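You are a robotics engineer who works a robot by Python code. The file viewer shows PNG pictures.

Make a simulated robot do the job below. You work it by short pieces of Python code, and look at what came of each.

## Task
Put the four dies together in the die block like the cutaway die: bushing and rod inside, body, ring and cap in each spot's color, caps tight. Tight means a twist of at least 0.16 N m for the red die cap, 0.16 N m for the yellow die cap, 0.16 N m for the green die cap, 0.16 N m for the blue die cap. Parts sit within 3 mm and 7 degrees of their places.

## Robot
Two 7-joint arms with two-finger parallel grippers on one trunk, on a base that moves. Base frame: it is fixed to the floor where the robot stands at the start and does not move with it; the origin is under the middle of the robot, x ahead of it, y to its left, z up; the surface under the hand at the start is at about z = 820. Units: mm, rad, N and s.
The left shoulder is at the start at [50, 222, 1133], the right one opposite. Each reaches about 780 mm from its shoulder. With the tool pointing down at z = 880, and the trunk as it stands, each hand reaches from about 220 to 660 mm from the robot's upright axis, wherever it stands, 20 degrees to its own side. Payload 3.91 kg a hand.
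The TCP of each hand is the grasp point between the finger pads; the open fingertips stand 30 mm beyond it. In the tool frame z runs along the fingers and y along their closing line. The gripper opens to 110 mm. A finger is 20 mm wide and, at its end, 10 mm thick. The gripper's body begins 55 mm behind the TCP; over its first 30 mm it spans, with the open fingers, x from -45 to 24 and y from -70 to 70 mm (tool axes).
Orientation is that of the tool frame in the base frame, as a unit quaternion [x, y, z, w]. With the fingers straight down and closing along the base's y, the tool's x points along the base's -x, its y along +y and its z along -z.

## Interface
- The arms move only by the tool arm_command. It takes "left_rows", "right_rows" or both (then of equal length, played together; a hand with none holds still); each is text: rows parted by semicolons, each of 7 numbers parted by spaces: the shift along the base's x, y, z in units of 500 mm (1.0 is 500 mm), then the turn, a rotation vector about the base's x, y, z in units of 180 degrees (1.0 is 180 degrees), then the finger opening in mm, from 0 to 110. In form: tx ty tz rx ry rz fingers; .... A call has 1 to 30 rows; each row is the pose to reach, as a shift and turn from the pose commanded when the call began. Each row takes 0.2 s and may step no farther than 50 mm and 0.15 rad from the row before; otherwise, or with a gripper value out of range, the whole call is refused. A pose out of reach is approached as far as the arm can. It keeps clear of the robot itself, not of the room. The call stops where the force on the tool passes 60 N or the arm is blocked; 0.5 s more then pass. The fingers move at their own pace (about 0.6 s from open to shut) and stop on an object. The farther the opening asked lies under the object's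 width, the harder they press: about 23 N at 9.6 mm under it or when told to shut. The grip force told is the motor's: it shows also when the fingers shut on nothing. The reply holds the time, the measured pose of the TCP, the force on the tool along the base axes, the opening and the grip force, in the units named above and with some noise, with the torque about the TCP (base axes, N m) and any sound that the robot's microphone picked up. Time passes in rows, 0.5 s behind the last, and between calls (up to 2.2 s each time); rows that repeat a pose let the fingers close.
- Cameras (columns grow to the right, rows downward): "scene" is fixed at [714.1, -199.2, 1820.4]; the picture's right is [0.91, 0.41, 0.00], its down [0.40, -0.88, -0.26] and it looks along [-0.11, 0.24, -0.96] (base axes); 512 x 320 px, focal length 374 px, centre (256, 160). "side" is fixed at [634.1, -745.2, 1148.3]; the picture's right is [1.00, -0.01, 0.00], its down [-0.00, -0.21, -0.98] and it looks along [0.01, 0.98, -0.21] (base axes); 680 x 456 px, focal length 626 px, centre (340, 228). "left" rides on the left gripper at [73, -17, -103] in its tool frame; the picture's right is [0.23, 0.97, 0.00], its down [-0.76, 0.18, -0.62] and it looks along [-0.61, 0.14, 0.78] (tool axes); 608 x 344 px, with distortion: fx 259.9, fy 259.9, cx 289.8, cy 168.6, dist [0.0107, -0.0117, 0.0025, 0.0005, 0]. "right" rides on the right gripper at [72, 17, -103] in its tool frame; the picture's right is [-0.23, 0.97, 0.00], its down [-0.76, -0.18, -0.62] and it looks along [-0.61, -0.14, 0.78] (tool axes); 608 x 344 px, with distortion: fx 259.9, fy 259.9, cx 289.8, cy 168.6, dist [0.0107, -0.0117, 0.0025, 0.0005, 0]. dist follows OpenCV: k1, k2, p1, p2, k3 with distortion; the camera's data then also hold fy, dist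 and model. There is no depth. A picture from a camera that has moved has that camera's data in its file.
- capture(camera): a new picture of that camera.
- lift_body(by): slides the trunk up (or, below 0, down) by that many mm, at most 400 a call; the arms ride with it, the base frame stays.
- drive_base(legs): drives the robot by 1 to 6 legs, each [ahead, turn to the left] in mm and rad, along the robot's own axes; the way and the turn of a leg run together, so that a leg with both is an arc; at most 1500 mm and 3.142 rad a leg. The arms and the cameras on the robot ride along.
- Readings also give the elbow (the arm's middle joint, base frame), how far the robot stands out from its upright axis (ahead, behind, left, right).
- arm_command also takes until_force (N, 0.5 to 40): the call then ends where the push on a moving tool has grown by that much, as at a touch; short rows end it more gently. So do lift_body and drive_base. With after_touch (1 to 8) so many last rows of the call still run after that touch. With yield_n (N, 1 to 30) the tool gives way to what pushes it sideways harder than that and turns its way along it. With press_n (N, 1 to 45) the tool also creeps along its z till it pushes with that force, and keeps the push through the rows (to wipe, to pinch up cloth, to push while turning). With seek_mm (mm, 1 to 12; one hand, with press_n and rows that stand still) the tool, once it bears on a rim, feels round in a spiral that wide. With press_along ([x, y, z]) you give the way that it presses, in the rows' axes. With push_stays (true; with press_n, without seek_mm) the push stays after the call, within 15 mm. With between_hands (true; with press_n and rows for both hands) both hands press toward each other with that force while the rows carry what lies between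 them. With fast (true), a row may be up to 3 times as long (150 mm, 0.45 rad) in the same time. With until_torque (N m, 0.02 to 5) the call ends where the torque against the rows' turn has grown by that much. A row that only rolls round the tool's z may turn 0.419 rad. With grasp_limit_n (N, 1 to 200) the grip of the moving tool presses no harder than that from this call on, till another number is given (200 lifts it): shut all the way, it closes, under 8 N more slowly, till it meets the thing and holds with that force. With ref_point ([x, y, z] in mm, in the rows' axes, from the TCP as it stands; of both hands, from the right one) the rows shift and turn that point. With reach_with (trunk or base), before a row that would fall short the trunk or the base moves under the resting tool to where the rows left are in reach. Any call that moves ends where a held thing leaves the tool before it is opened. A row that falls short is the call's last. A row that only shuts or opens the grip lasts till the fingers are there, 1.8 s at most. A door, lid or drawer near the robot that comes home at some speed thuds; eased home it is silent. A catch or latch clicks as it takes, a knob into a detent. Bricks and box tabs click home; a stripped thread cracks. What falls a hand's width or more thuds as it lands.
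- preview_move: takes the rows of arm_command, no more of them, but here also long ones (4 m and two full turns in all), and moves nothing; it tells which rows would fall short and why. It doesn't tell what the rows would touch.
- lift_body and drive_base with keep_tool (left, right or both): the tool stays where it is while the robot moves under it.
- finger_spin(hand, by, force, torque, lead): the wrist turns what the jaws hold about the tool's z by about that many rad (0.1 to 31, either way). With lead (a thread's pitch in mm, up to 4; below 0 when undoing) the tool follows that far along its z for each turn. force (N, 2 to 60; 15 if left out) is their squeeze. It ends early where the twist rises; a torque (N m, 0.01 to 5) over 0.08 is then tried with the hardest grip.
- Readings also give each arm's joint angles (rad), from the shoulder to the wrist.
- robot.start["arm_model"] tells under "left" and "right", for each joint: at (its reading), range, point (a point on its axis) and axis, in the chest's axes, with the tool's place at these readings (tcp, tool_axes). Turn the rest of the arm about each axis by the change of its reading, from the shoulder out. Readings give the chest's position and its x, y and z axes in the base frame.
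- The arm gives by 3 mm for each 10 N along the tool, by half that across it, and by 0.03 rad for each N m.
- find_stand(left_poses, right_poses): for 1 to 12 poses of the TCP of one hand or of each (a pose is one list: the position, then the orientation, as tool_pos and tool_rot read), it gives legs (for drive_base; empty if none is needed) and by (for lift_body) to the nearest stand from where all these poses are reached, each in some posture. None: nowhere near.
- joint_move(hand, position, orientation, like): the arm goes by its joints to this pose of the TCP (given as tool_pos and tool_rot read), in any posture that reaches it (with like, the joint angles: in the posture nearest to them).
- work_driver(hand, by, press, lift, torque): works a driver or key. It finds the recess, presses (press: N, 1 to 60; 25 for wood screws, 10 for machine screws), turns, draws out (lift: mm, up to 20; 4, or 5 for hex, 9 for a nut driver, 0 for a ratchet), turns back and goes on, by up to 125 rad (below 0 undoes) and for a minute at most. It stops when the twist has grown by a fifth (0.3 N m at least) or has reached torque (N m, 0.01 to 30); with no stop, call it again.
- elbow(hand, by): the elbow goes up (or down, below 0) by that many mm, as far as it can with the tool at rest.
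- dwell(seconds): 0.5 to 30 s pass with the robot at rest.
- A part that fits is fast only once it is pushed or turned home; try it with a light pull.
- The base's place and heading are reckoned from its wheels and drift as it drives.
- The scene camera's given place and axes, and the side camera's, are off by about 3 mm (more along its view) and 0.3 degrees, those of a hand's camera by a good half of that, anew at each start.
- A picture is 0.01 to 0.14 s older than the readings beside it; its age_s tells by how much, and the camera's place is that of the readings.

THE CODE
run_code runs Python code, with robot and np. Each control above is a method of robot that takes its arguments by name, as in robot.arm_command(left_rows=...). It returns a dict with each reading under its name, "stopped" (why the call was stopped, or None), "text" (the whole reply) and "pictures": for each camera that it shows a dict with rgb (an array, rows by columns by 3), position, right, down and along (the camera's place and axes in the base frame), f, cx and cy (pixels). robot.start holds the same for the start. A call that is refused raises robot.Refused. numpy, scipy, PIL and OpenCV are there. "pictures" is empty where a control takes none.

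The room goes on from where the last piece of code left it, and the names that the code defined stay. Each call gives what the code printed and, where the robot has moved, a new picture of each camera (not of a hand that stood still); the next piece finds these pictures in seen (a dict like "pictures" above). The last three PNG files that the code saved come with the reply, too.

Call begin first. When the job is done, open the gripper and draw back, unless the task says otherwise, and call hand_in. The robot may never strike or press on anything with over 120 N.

Request:
begin()

```text
The code runs in /workdir/runs/start0.
time: 0.0
left_tool_pos: [424.5, 265.7, 1078.8]
left_tool_rot: [-0.001, 1.0, 0.0, 0.0]
left_ft_force: [0.1, -0.3, -0.1]
left_moment: [0.01, -0.02, 0.01]
left_gripper_width: 109.9
left_grasp_force: 0.0
left_joint angles: [1.71, 0.96, -1.3, 1.773, -1.405, 1.929, -2.286]
left_elbow: [233.5, 453.1, 1161.4]
right_tool_pos: [380.8, -132.3, 1102.4]
right_tool_rot: [0.0, 1.0, 0.0, 0.0]
right_ft_force: [0.2, 0.1, 0.0]
right_moment: [0.0, 0.02, 0.01]
right_gripper_width: 110.0
right_grasp_force: 0.0
right_joint angles: [1.67, 0.62, -1.136, 1.878, -1.325, 2.011, -1.81]
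right_elbow: [302.3, -378.9, 1165.3]
trunk travel left (down, up): [-375.0, 107.0]
robot x, y, heading: [-0.9, -0.7, -0.001]
stands out: [473.0, 293.0, 523.0, 448.0]
chest position: [-0.9, -0.1, 1131.9]
chest axes: [[1.0, 0.0, 0.0], [0.0, 1.0, 0.0], [0.0, 0.0, 1.0]]
at 0 s; pictures: scene, right, left, side
```

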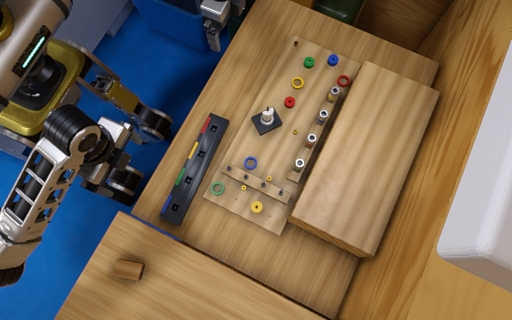

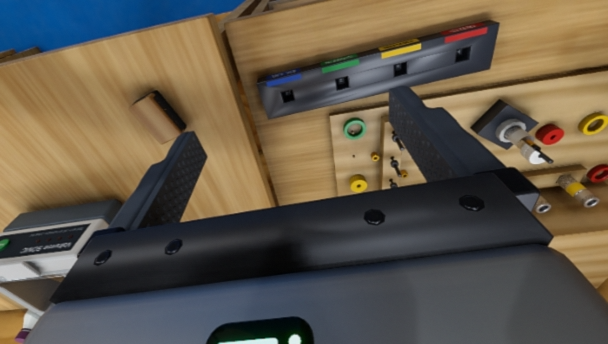

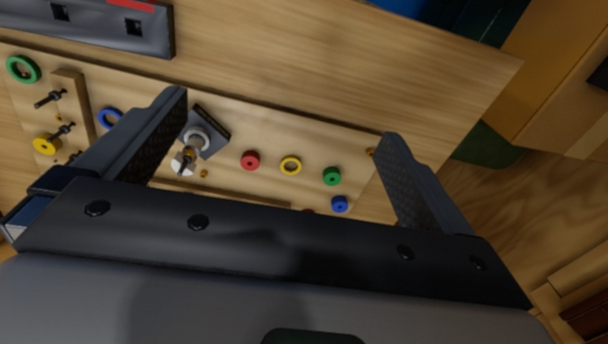

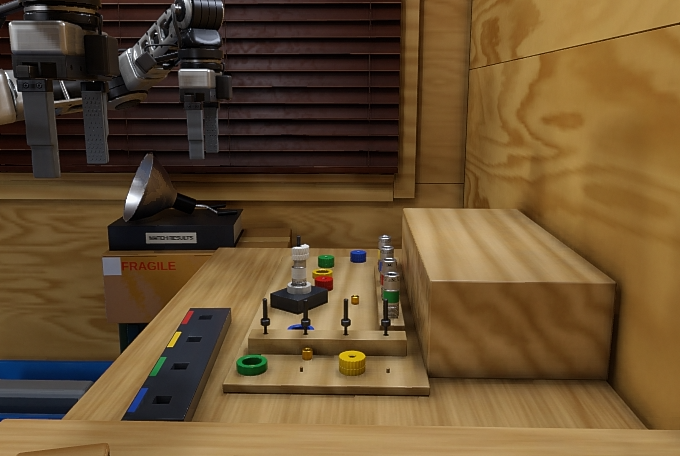

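```python
from PIL import Image
import cv2, json
S=robot.start
print(S.keys())
for k,v in S['pictures'].items():
    print(k,{a:(b if a!='rgb' else b.shape) for a,b in v.items()})
print(S['arm_model'])
def up(img,box,s,name):
    x0,y0,x1,y1=box
    c=cv2.resize(img[y0:y1,x0:x1],None,fx=s,fy=s,interpolation=cv2.INTER_CUBIC)
    Image.fromarray(c).save(name)
up(S['pictures']['scene']['rgb'],(150,20,390,260),5,'a.png')
up(S['pictures']['side']['rgb'],(110,215,450,425),4,'b.png')
```

```text
dict_keys(['stopped', 'text', 'time', 'left_tool_pos', 'left_tool_rot', 'left_ft_force', 'left_moment', 'left_gripper_width', 'left_grasp_force', 'left_joint angles', 'left_elbow', 'right_tool_pos', 'right_tool_rot', 'right_ft_force', 'right_moment', 'right_gripper_width', 'right_grasp_force', 'right_joint angles', 'right_elbow', 'trunk travel left (down, up)', 'robot x, y, heading', 'stands out', 'chest position', 'chest axes', 'pictures', 'arm_model'])
scene {'position': array([ 714.1, -199.2, 1820.4]), 'right': array([0.9103, 0.414 , 0.    ]), 'down': array([ 0.3993, -0.878 , -0.264 ]), 'along': array([-0.1093,  0.2403, -0.9645]), 'f': 373.7, 'cx': 256.0, 'cy': 160.0, 'age_s': 0.085, 'rgb': (320, 512, 3)}
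right {'position': array([ 308.5, -115.5, 1206. ]), 'right': array([0.2269, 0.9739, 0.001 ]), 'down': array([ 0.7612, -0.178 ,  0.6236]), 'along': array([ 0.6075, -0.1408, -0.7818]), 'f': 259.9, 'cx': 289.8, 'cy': 168.6, 'fy': 259.9, 'dist': array([ 0.0107, -0.0117,  0.0025,  0.0005,  0.    ]), 'model': 'radial', 'age_s': 0.086, 'rgb': (344, 608, 3)}
left {'position': array([ 351.5,  248.3, 1181.2]), 'right': array([-2.273e-01,  9.738e-01, -1.000e-04]), 'down': array([0.7609, 0.1777, 0.6241]), 'along': array([ 0.6077,  0.1417, -0.7813]), 'f': 259.9, 'cx': 289.8, 'cy': 168.6, 'fy': 259.9, 'dist': array([ 0.0107, -0.0117,  0.0025,  0.0005,  0.    ]), 'model': 'radial', 'age_s': 0.086, 'rgb': (344, 608, 3)}
side {'position': array([ 634.1, -745.2, 1148.3]), 'right': array([ 0.9999, -0.0136,  0.    ]), 'down': array([-0.0028, -0.2086, -0.978 ]), 'along': array([ 0.0133,  0.9779, -0.2086]), 'f': 626.4, 'cx': 340.0, 'cy': 228.0, 'age_s': 0.099, 'rgb': (456, 680, 3)}
{'left': {'at': [1.71112, 0.96045, -1.30027, 1.77325, -1.40569, 1.92929, -2.28673], 'range': [[-1.15192, 2.96706], [-0.40143, 2.56563], [-2.56563, 2.56563], [0.03491, 2.51327], [-2.86234, 2.86234], [-2.00713, 2.00713], [-3.00197, 3.00197]], 'point': [[50.0, 157.8, 0.0], [50.0, 222.2, 0.0], [100.7, 295.4, 7.2], [233.8, 455.1, 31.4], [304.6, 403.9, 66.8], [425.1, 265.7, 135.6], [425.1, 265.6, 80.6]], 'axis': [[0.0, -1.0, 0.0], [-0.1399, 0.0, 0.9902], [-0.5675, -0.8195, -0.0802], [0.3517, -0.1532, -0.9235], [-0.6152, 0.7057, -0.3514], [0.7538, 0.6571, 0.0001], [-0.0005, 0.0004, 1.0]], 'slides': [False, False, False, False, False, False, False], 'tcp': [425.2, 265.6, -54.4], 'tool_axes': [[-1.0, -0.0011, -0.0005], [-0.0011, 1.0, -0.0004], [0.0005, -0.0004, -1.0]]}, 'right': {'at': [1.67045, 0.61907, -1.13534, 1.87815,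 -1.3247, 2.00992, -1.80921], 'range': [[-1.15192, 2.96706], [-0.40143, 2.56563], [-2.56563, 2.56563], [0.03491, 2.51327], [-2.86234, 2.86234], [-2.00713, 2.00713], [-3.00197, 3.00197]], 'point': [[50.0, -157.8, 0.0], [50.0, -222.2, 0.0], [122.4, -274.0, 7.2], [300.8, -380.2, 33.6], [338.9, -305.7, 77.2], [380.7, -133.5, 160.5], [380.7, -133.5, 105.5]], 'axis': [[0.0, -1.0, 0.0], [0.0996, 0.0, -0.995], [0.8104, -0.5803, 0.0811], [-0.3338, -0.3435, 0.8778], [0.2137, 0.8794, 0.4254], [-0.9718, 0.236, 0.0004], [-0.0003, 0.0003, -1.0]], 'slides': [False, False, False, False, False, False, False], 'tcp': [380.7, -133.4, -29.5], 'tool_axes': [[-1.0, -0.0001, 0.0003], [-0.0001, 1.0, 0.0003], [-0.0003, 0.0003, -1.0]]}}
at 0 s; pictures: a.png, b.png
```

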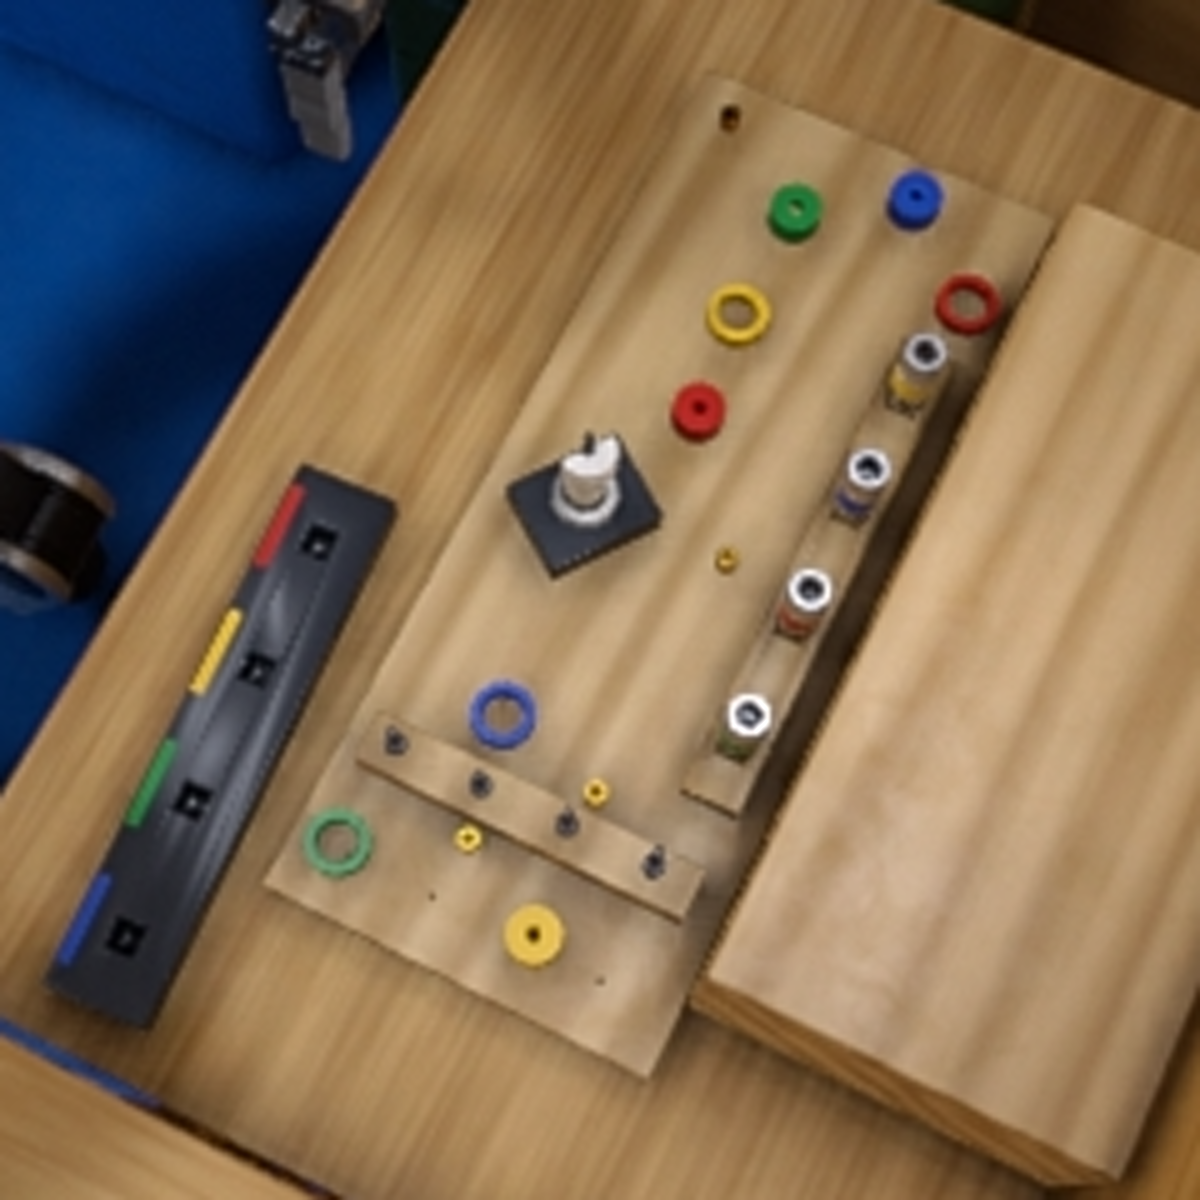

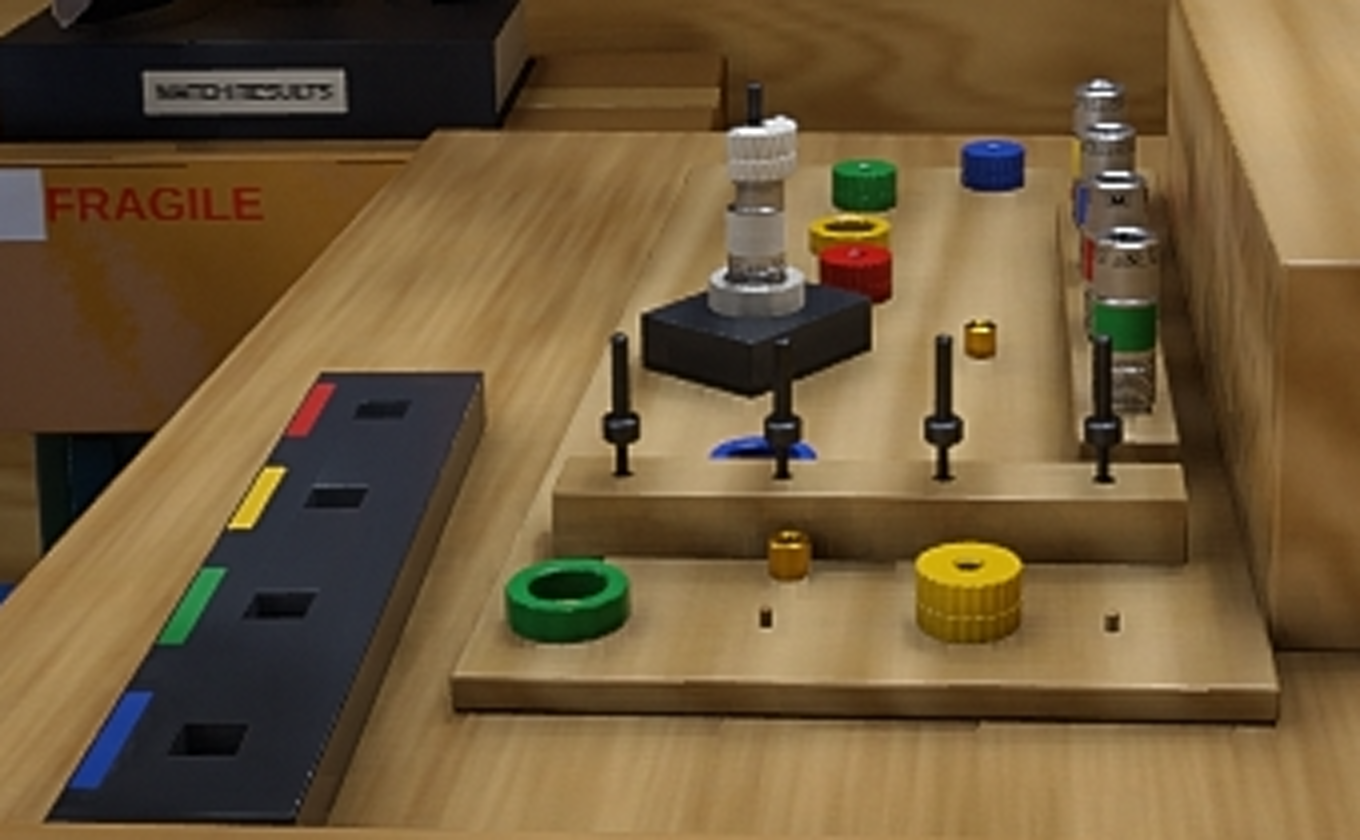

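```python
from scipy.spatial.transform import Rotation as Rot
np.set_printoptions(precision=2,suppress=True,linewidth=160)
def camR(c): return np.array([c['right'],c['down'],c['along']],float)
def Kd(c):
    K=np.array([[c['f'],0,c['cx']],[0,c.get('fy',c['f']),c['cy']],[0,0,1.]])
    d=np.array(c.get('dist',np.zeros(5)),float)
    return K,d
def ray(c,u,v):
    K,d=Kd(c)
    p=cv2.undistortPoints(np.array([[[u,v]]],float),K,d)[0,0]
    r=camR(c).T@np.array([p[0],p[1],1.]); return r/np.linalg.norm(r)
def proj(c,P):
    P=np.atleast_2d(np.array(P,float)); K,d=Kd(c)
    Q=(P-np.array(c['position']))@camR(c).T
    p,_=cv2.projectPoints(Q.reshape(-1,1,3),np.zeros(3),np.zeros(3),K,d)
    return p.reshape(-1,2)
def onz(c,u,v,z):
    r=ray(c,u,v);p=np.array(c['position']); return p+r*(z-p[2])/r[2]
def tri(obs):
    A=np.zeros((3,3));b=np.zeros(3)
    for c,u,v in obs:
        r=ray(c,u,v);M=np.eye(3)-np.outer(r,r);A+=M;b+=M@np.array(c['position'])
    P=np.linalg.solve(A,b)
    return P,[float(np.linalg.norm(proj(c,P)[0]-[u,v]).round(2)) for c,u,v in obs]
sc=S['pictures']['scene'];sd=S['pictures']['side']
A=lambda x,y:(sc,150+(x+.5)/5-.5,20+(y+.5)/5-.5)
B=lambda x,y:(sd,110+(x+.5)/4-.5,215+(y+.5)/4-.5)
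for n,a,b in [('red hole',(319,542),(382,409)),('yel hole',(258,668),(336,497)),('grn hole',(192,802),(281,604)),('blue hole',(126,937),(209,740)),
 ('green ring',(338,842),(567,578)),('yellow cap',(534,934),(969,563)),('bush1',(468,837),(789,540)),('bush3',(727,557),(980,326)),
 ('green cap',(796,207),(864,168)),('blue cap',(916,196),(993,147)),('red cap',(699,407),(856,254)),('yel ring',(738,312),(850,226)),
 ('green body',(749,714),(1125,238)),('red body',(810,589),(1115,180)),('blue body',(869,468),(1107,130)),('yel body',(926,351),(1100,90)),
 ('tray corner',(265,882),(453,678)),('tray corner2',(648,1076),(1279,688)),('cutaway tip',(590,437),(755,86)),('pin',(432,896),(765,610)),('box',(710,978),(1283,263)),('block corner',(303,465),(321,373)),('block corner',(397,503),(483,373))]:
    print(n,*tri([A(*a),B(*b)]))
```

```text
red hole [458.88  77.85 847.76] [0.03, 0.08]
yel hole [460.29  -0.94 847.36] [0.11, 0.23]
grn hole [462.03 -82.   848.08] [0.06, 0.12]
blue hole [ 462.79 -160.34  846.76] [0.25, 0.63]
green ring [541.9  -69.54 849.89] [0.28, 0.64]
yellow cap [657.07 -71.65 854.82] [0.06, 0.13]
bush1 [603.81 -38.38 848.06] [0.02, 0.05]
bush3 [668.07 162.62 848.92] [0.21, 0.38]
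green cap [621.84 373.7  855.84] [0.34, 0.53]
blue cap [682.54 408.3  856.86] [0.42, 0.63]
red cap [619.89 235.48 855.84] [0.32, 0.55]
yel ring [616.42 302.13 848.6 ] [0.32, 0.54]
green body [713.44  66.79 911.32] [0.12, 0.22]
red body [716.48 140.79 911.8 ] [0.19, 0.33]
blue body [719.63 214.92 912.45] [0.3, 0.49]
yel body [722.79 289.96 911.51] [0.42, 0.66]
tray corner [ 513.86 -103.15  835.43] [0.13, 0.31]
tray corner2 [ 740.5  -111.82  835.26] [0.05, 0.11]
cutaway tip [584.4  157.98 943.61] [0.19, 0.34]
pin [598.67 -73.9  841.68] [0.16, 0.36]
box [745.6  -67.97 943.12] [0.14, 0.3]
block corner [430.12 115.13 847.83] [0.13, 0.24]
block corner [487.78 116.69 847.05] [0.05, 0.09]
at 0 s; pictures: none, as the robot has not moved
```

```python
last=dict(S)
def upd(r):
    global last
    for k,v in r.items():
        if k!='pictures': last[k]=v
    return r
def pose(h): return np.array(last[h+'_tool_pos'],float),Rot.from_quat(last[h+'_tool_rot'])
R0=Rot.from_quat([0,1,0,0])
def RZ(deg): return Rot.from_euler('z',deg,degrees=True)*R0
GR={'left':110,'right':110}
def row(d,rv,g): return ' '.join('%.6f'%x for x in list(np.array(d)/500)+list(np.array(rv)/np.pi))+' %.2f'%g
def brief(h,r=None):
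    r=r or last
    p=np.array(r[h+'_tool_pos']);R=Rot.from_quat(r[h+'_tool_rot'])
    e=(R*R0.inv()).as_euler('ZYX',degrees=True)
    print(f"{h} t={r['time']:.0f} p={p} ypr={e} F={np.array(r[h+'_ft_force'])} M={np.array(r[h+'_moment'])} w={r[h+'_gripper_width']} g={r[h+'_grasp_force']} stop={r.get('stopped')}")
def cmd(h,rows,**kw):
    r=robot.arm_command(**{h+'_rows':'; '.join(rows)},**kw); upd(r); return r
def rel(h,d=(0,0,0),rv=(0,0,0),g=None,step=25,astep=0.12,hold=0,**kw):
    if g is None: g=GR[h]
    GR[h]=g
    d=np.array(d,float);rv=np.array(rv,float)
    n=max(1,int(np.ceil(max(np.linalg.norm(d)/step,np.linalg.norm(rv)/astep))))
    k=int(np.ceil(n/(30-hold)));m=int(np.ceil(n/k))
    for j in range(k):
        rows=[row(d/k*(i+1)/m,rv/k*(i+1)/m,g) for i in range(m)]
        if j==k-1: rows+=[rows[-1]]*hold
        r=cmd(h,rows,**kw)
        if r['stopped']: break
    return r
def go(h,p=None,R=None,g=None,quiet=False,**kw):
    p0,Rc=pose(h)
    d=np.zeros(3) if p is None else np.array(p,float)-p0
    rv=np.zeros(3) if R is None else (R*Rc.inv()).as_rotvec()
    r=rel(h,d,rv,g,**kw)
    if not quiet or r['stopped']: brief(h)
    return r
def cap(n):
    r=robot.capture(camera=n); upd(r); return r['pictures'][n]
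r=go('left',(500,215,1030))
print(r['text'])
c=cap('left'); L1=c
up(c['rgb'],(0,0,608,230),2.5,'a.png')
print(robot.find_stand(left_poses=[[715,67,900,0,1,0,0],[723,290,900,0,1,0,0],[460,78,900,0,1,0,0],[462,-160,900,0,1,0,0],[682,408,850,0,1,0,0]]))
```

```text
left t=2 p=[ 501.1  214.7 1028.8] ypr=[0.   0.11 0.  ] F=[-0.4  0.7 -1.1] M=[-0.01 -0.03 -0.02] w=109.9 g=0.0 stop=None
time: 1.5
left_tool_pos: [501.1, 214.7, 1028.8]
left_tool_rot: [0.0, 1.0, 0.0, -0.001]
left_ft_force: [-0.4, 0.7, -1.1]
left_moment: [-0.01, -0.03, -0.02]
left_gripper_width: 109.9
left_grasp_force: 0.0
left_joint angles: [1.635, 0.703, -1.401, 1.482, -1.539, 1.787, -2.354]
left_elbow: [288.1, 399.6, 1154.4]
right_tool_pos: [380.7, -132.3, 1102.4]
right_tool_rot: [0.0, 1.0, 0.0, 0.0]
right_ft_force: [0.1, 0.2, -0.6]
right_moment: [-0.01, -0.02, -0.04]
right_gripper_width: 110.0
right_grasp_force: 0.0
right_joint angles: [1.66, 0.623, -1.14, 1.888, -1.335, 2.0, -1.81]
right_elbow: [301.4, -380.3, 1169.2]
left joints allow a turn about the tool's z of: [0.524, -5.411]
trunk travel left (down, up): [-375.0, 107.0]
robot x, y, heading: [-0.9, -0.7, -0.001]
stands out: [550.0, 293.0, 467.0, 449.0]
chest position: [0.5, -0.4, 1139.2]
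chest axes: [[1.0, 0.0, 0.0001], [0.0, 1.0, 0.0], [-0.0001, 0.0, 1.0]]
{'stopped': None, 'text': 'legs: [[0.0, 1.25], [237.2, 0.0], [0.0, -2.297]]\nby: 0.0', 'legs': [[0.0, 1.25], [237.2, 0.0], [0.0, -2.297]], 'by': 0.0, 'pictures': {}}
at 2 s; pictures: scene, left, side, a.png
```

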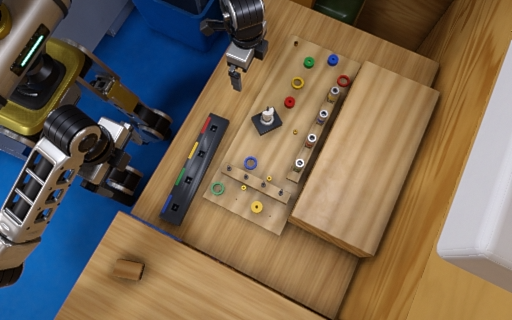

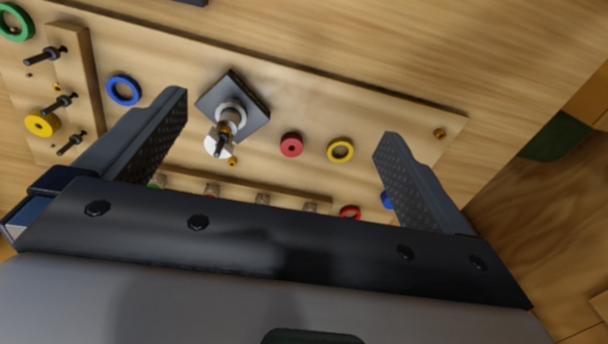

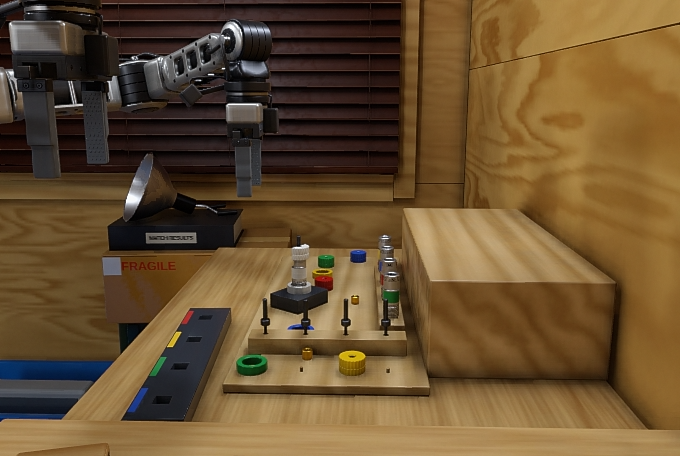

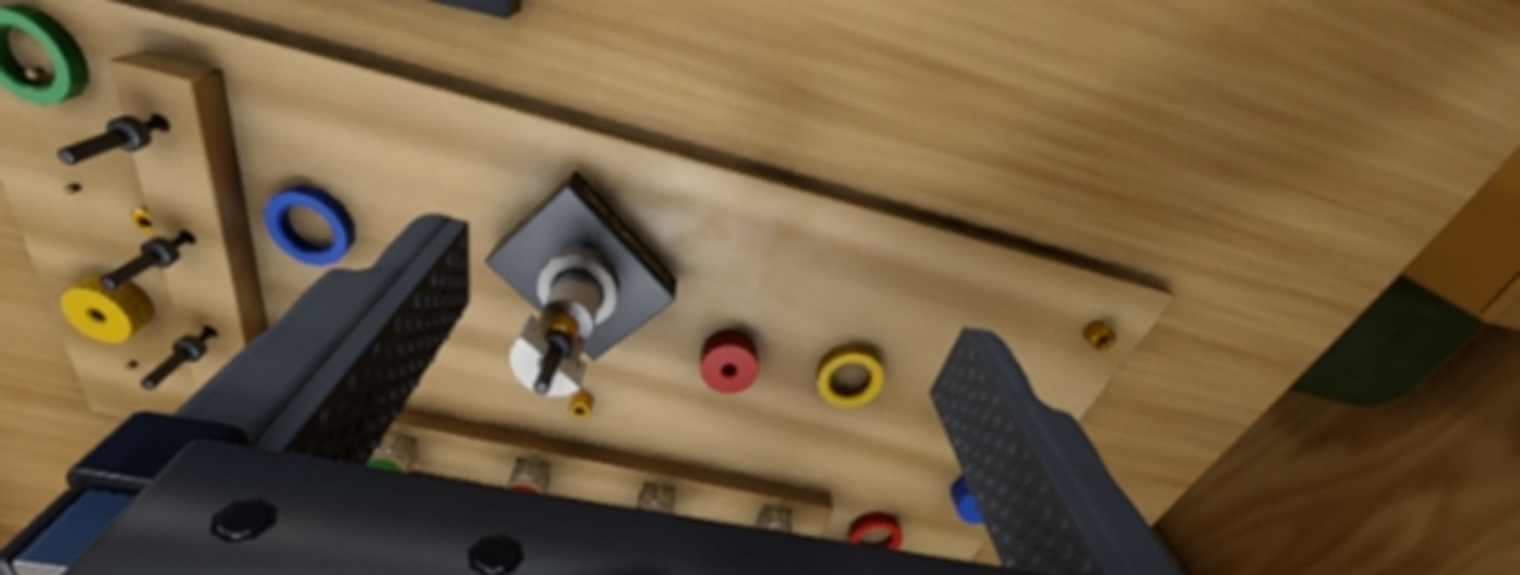

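```python
def RT(yaw,pitch=0,roll=0):
    # pitch>0: fingers point ahead (along yawed x)
    return Rot.from_euler('ZYX',[yaw,-pitch,roll],degrees=True)*R0
R=RT(-20,30); print(R.as_matrix())
def prev(h,p,R,g=110):
    p0,Rc=pose(h)
    r=robot.preview_move(**{h+'_rows':row(np.array(p)-p0,(R*Rc.inv()).as_rotvec(),g)}); print(r['text'])
prev('left',(555,168,935),R)
go('left',(520,180,1000),R)
go('left',(555,168,938),R)
c=cap('left'); L2=c
up(c['rgb'],(200,60,420,230),6,'a.png')
```

```text
[[-0.81  0.34  0.47]
 [ 0.3   0.94 -0.17]
 [-0.5   0.   -0.87]]
every row is in reach
left t=3 p=[ 519.4  181.2 1001. ] ypr=[-19.79 -30.14  -0.04] F=[ 0.1  0.6 -0.9] M=[-0.03 -0.02 -0.03] w=109.9 g=0.1 stop=None
left t=4 p=[554.9 165.2 936.8] ypr=[-19.79 -30.03  -0.06] F=[ 0.7 -0.9 -0.2] M=[ 0.   -0.04  0.  ] w=109.9 g=0.1 stop=None
at 4 s; pictures: scene, left, side, a.png
```

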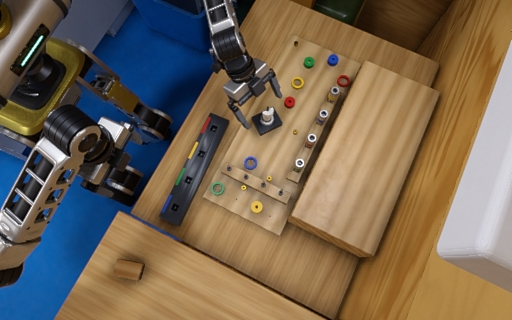

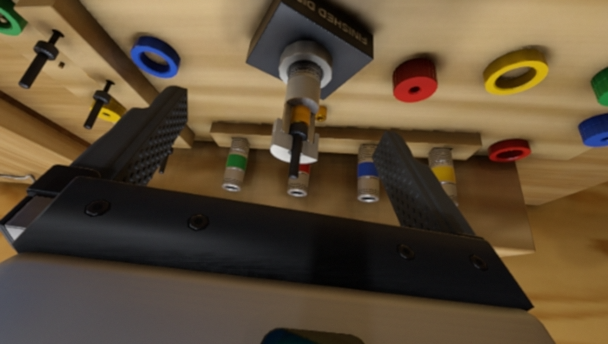

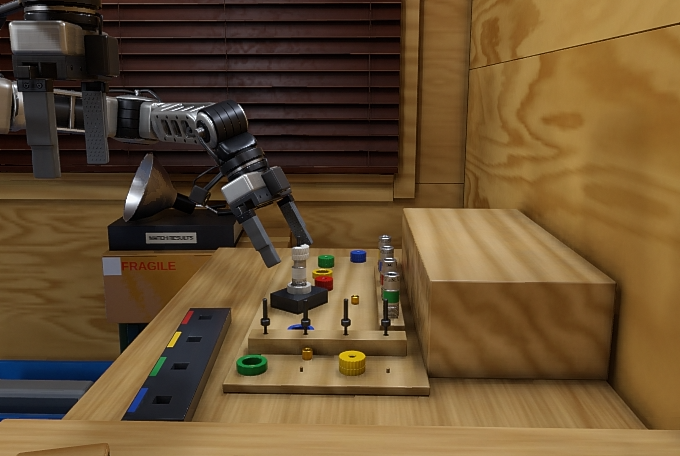

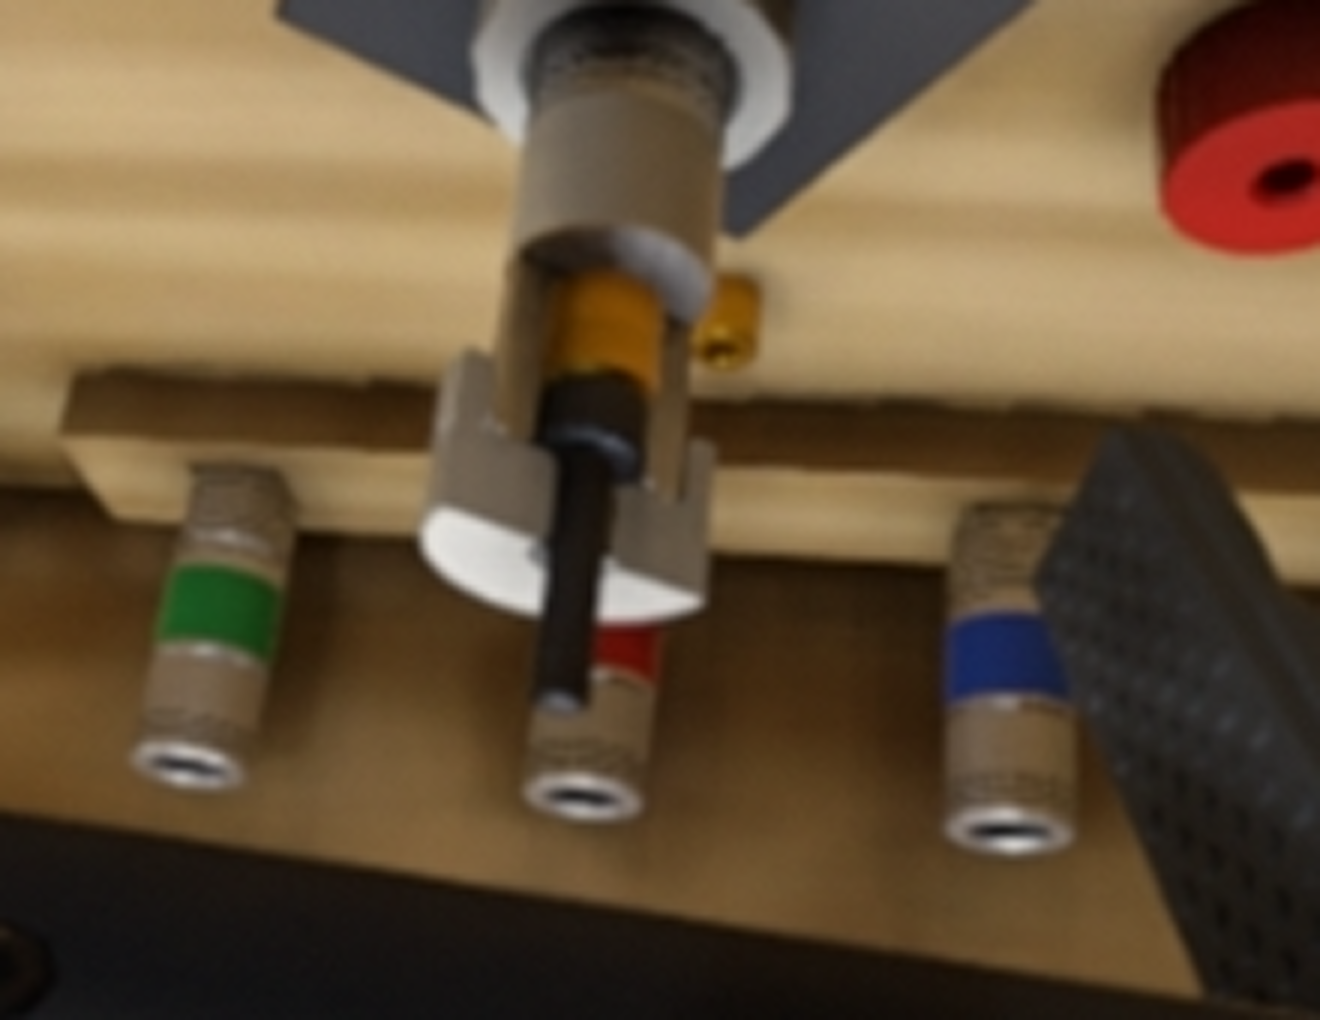

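```python
def plane_img(c,O,U,V,w,h,s,grid=10,labels=None):
    # O centre; U right unit; V up unit; size w x h mm; s px per mm
    O=np.array(O,float);U=np.array(U,float);V=np.array(V,float)
    W=int(w*s);H=int(h*s)
    a=(np.arange(W)-W/2+.5)/s;b=-(np.arange(H)-H/2+.5)/s
    P=O+a[None,:,None]*U+b[:,None,None]*V
    Q=(P.reshape(-1,3)-np.array(c['position']))@camR(c).T
    K,d=Kd(c)
    x=Q[:,0]/Q[:,2];y=Q[:,1]/Q[:,2];r2=x*x+y*y
    k=1+d[0]*r2+d[1]*r2*r2
    xd=x*k+2*d[2]*x*y+d[3]*(r2+2*x*x);yd=y*k+d[2]*(r2+2*y*y)+2*d[3]*x*y
    u=(K[0,0]*xd+K[0,2]).reshape(H,W).astype(np.float32);v=(K[1,1]*yd+K[1,2]).reshape(H,W).astype(np.float32)
    im=cv2.remap(c['rgb'],u,v,cv2.INTER_CUBIC)
    if grid:
        ou,ov=labels if labels is not None else (O@U,O@V)
        ov_=im.copy()
        for t in np.arange(np.ceil((ou-w/2)/grid)*grid,ou+w/2,grid):
            X=int(round((t-ou)*s+W/2-.5));cv2.line(ov_,(X,0),(X,H),(0,255,255),1)
            cv2.putText(im,'%d'%abs(t) if False else '%d'%t,(X+2,12),0,0.4,(255,255,255),1);cv2.putText(ov_,'%d'%t,(X+2,12),0,0.4,(255,255,255),1)
        for t in np.arange(np.ceil((ov-h/2)/grid)*grid,ov+h/2,grid):
            Y=int(round(-(t-ov)*s+H/2-.5));cv2.line(ov_,(0,Y),(W,Y),(0,255,255),1)
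            cv2.putText(im,'%d'%t,(2,Y-2),0,0.4,(255,255,255),1);cv2.putText(ov_,'%d'%t,(2,Y-2),0,0.4,(255,255,255),1)
        im=cv2.addWeighted(im,.75,ov_,.25,0)
    return im
def top(c,x,y,z,w=60,h=60,s=10,grid=10): return plane_img(c,(x,y,z),(1,0,0),(0,1,0),w,h,s,grid)
def elev(c,x,y,z,w=50,h=100,s=8,grid=10):
    d=np.array([x,y,0])-np.array(c['position'])*[1,1,0];d/=np.linalg.norm(d)
    return plane_img(c,(x,y,z),(d[1],-d[0],0),(0,0,1),w,h,s,grid,labels=(0,z))
def save(ims,name='a.png'):
    if not isinstance(ims,list): ims=[ims]
    H=max(i.shape[0] for i in ims)
    Image.fromarray(np.hstack([np.pad(i,((0,H-i.shape[0]),(0,4),(0,0))) for i in ims])).save(name)
sd2=cap('side')
save([elev(L2,584.4,158,895,50,120,8),elev(sd2,584.4,158,895,50,120,8),elev(sd2,713.4,66.8,885,50,120,8)])
save([elev(sd2,605,-15,875,200,100,7)],'b.png')
```

```text
at 4 s; pictures: a.png, b.png
```

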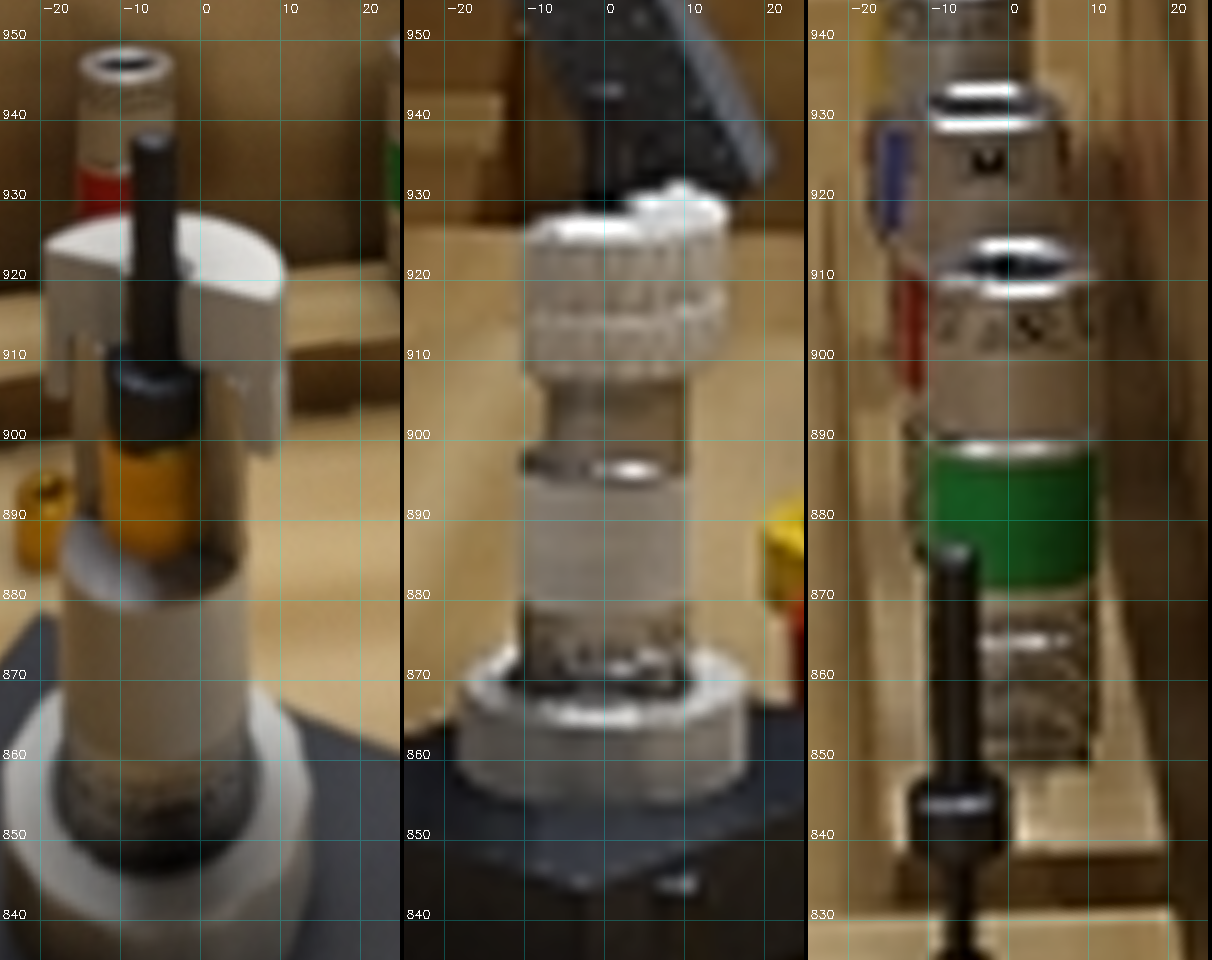

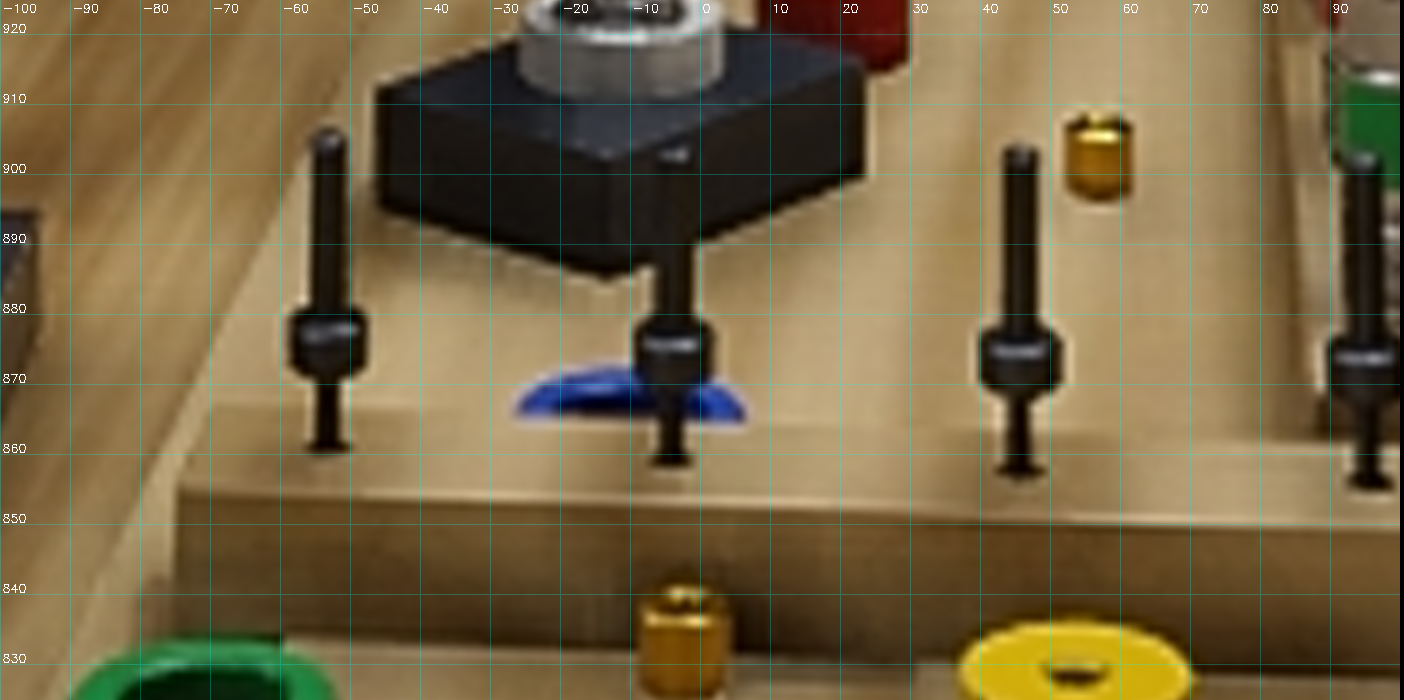

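```python
go('left',(480,200,1040),RT(-20,30))
go('left',(400,220,1060),R0)
s1=cap('scene')
save([top(s1,400,50,822,900,900,1.2,100)],'a.png')
save([top(s1,200,50,100,1000,1200,0.9,100)],'b.png')
print(last['stands out'])
for P in [[715,67,915],[723,290,915],[682,408,870],[462,-160,915],[657,-72,870],[700,-15,915],[715,360,870]]:
    for h in ['left','right']:
        print(P,h,robot.find_stand(**{h+'_poses':[P+[0,1,0,0]]})['text'].replace('\n',' '))
```

```text
left t=6 p=[ 479.2  202.3 1041.4] ypr=[-20.26 -30.4   -0.1 ] F=[ 0.5 -1.  -0.3] M=[-0.03 -0.02 -0.03] w=109.9 g=0.0 stop=None
left t=8 p=[ 401.1  219.4 1059.6] ypr=[-0.23  0.57 -0.  ] F=[-0.4 -0.7  0.1] M=[0.   0.02 0.02] w=109.9 g=0.2 stop=None
[449.0, 293.0, 513.0, 449.0]
[715, 67, 915] left legs: [[0.0, -1.047]] by: 0.0
[715, 67, 915] right legs: [[0.0, 1.25], [237.2, 0.0], [0.0, -0.726]] by: 0.0
[723, 290, 915] left legs: [[0.0, 1.25], [237.2, 0.0], [0.0, -2.297]] by: 0.0
[723, 290, 915] right legs: [[0.0, 1.25], [237.2, 0.0], [0.0, -0.202]] by: 0.0
[682, 408, 870] left legs: [[0.0, 1.25], [237.2, 0.0], [0.0, -1.773]] by: 0.0
[682, 408, 870] right legs: [[0.0, 1.25], [237.2, 0.0], [0.0, -0.202]] by: 0.0
[462, -160, 915] left legs: [[0.0, -1.571], [75.0, 0.0], [0.0, 1.309]] by: 0.0
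[462, -160, 915] right legs: [] by: 0.0
[657, -72, 870] left legs: [[0.0, -1.047]] by: 0.0
[657, -72, 870] right legs: [[0.0, 1.047]] by: 0.0
[700, -15, 915] left legs: [[0.0, -1.047]] by: 0.0
[700, -15, 915] right legs: [[0.0, 1.25], [237.2, 0.0], [0.0, -0.726]] by: 0.0
[715, 360, 870] left legs: [[0.0, 1.25], [237.2, 0.0], [0.0, -2.297]] by: 0.0
[715, 360, 870] right legs: [[0.0, 1.25], [237.2, 0.0], [0.0, -0.202]] by: -100.0
at 8 s; pictures: scene, left, side, a.png, b.png
```

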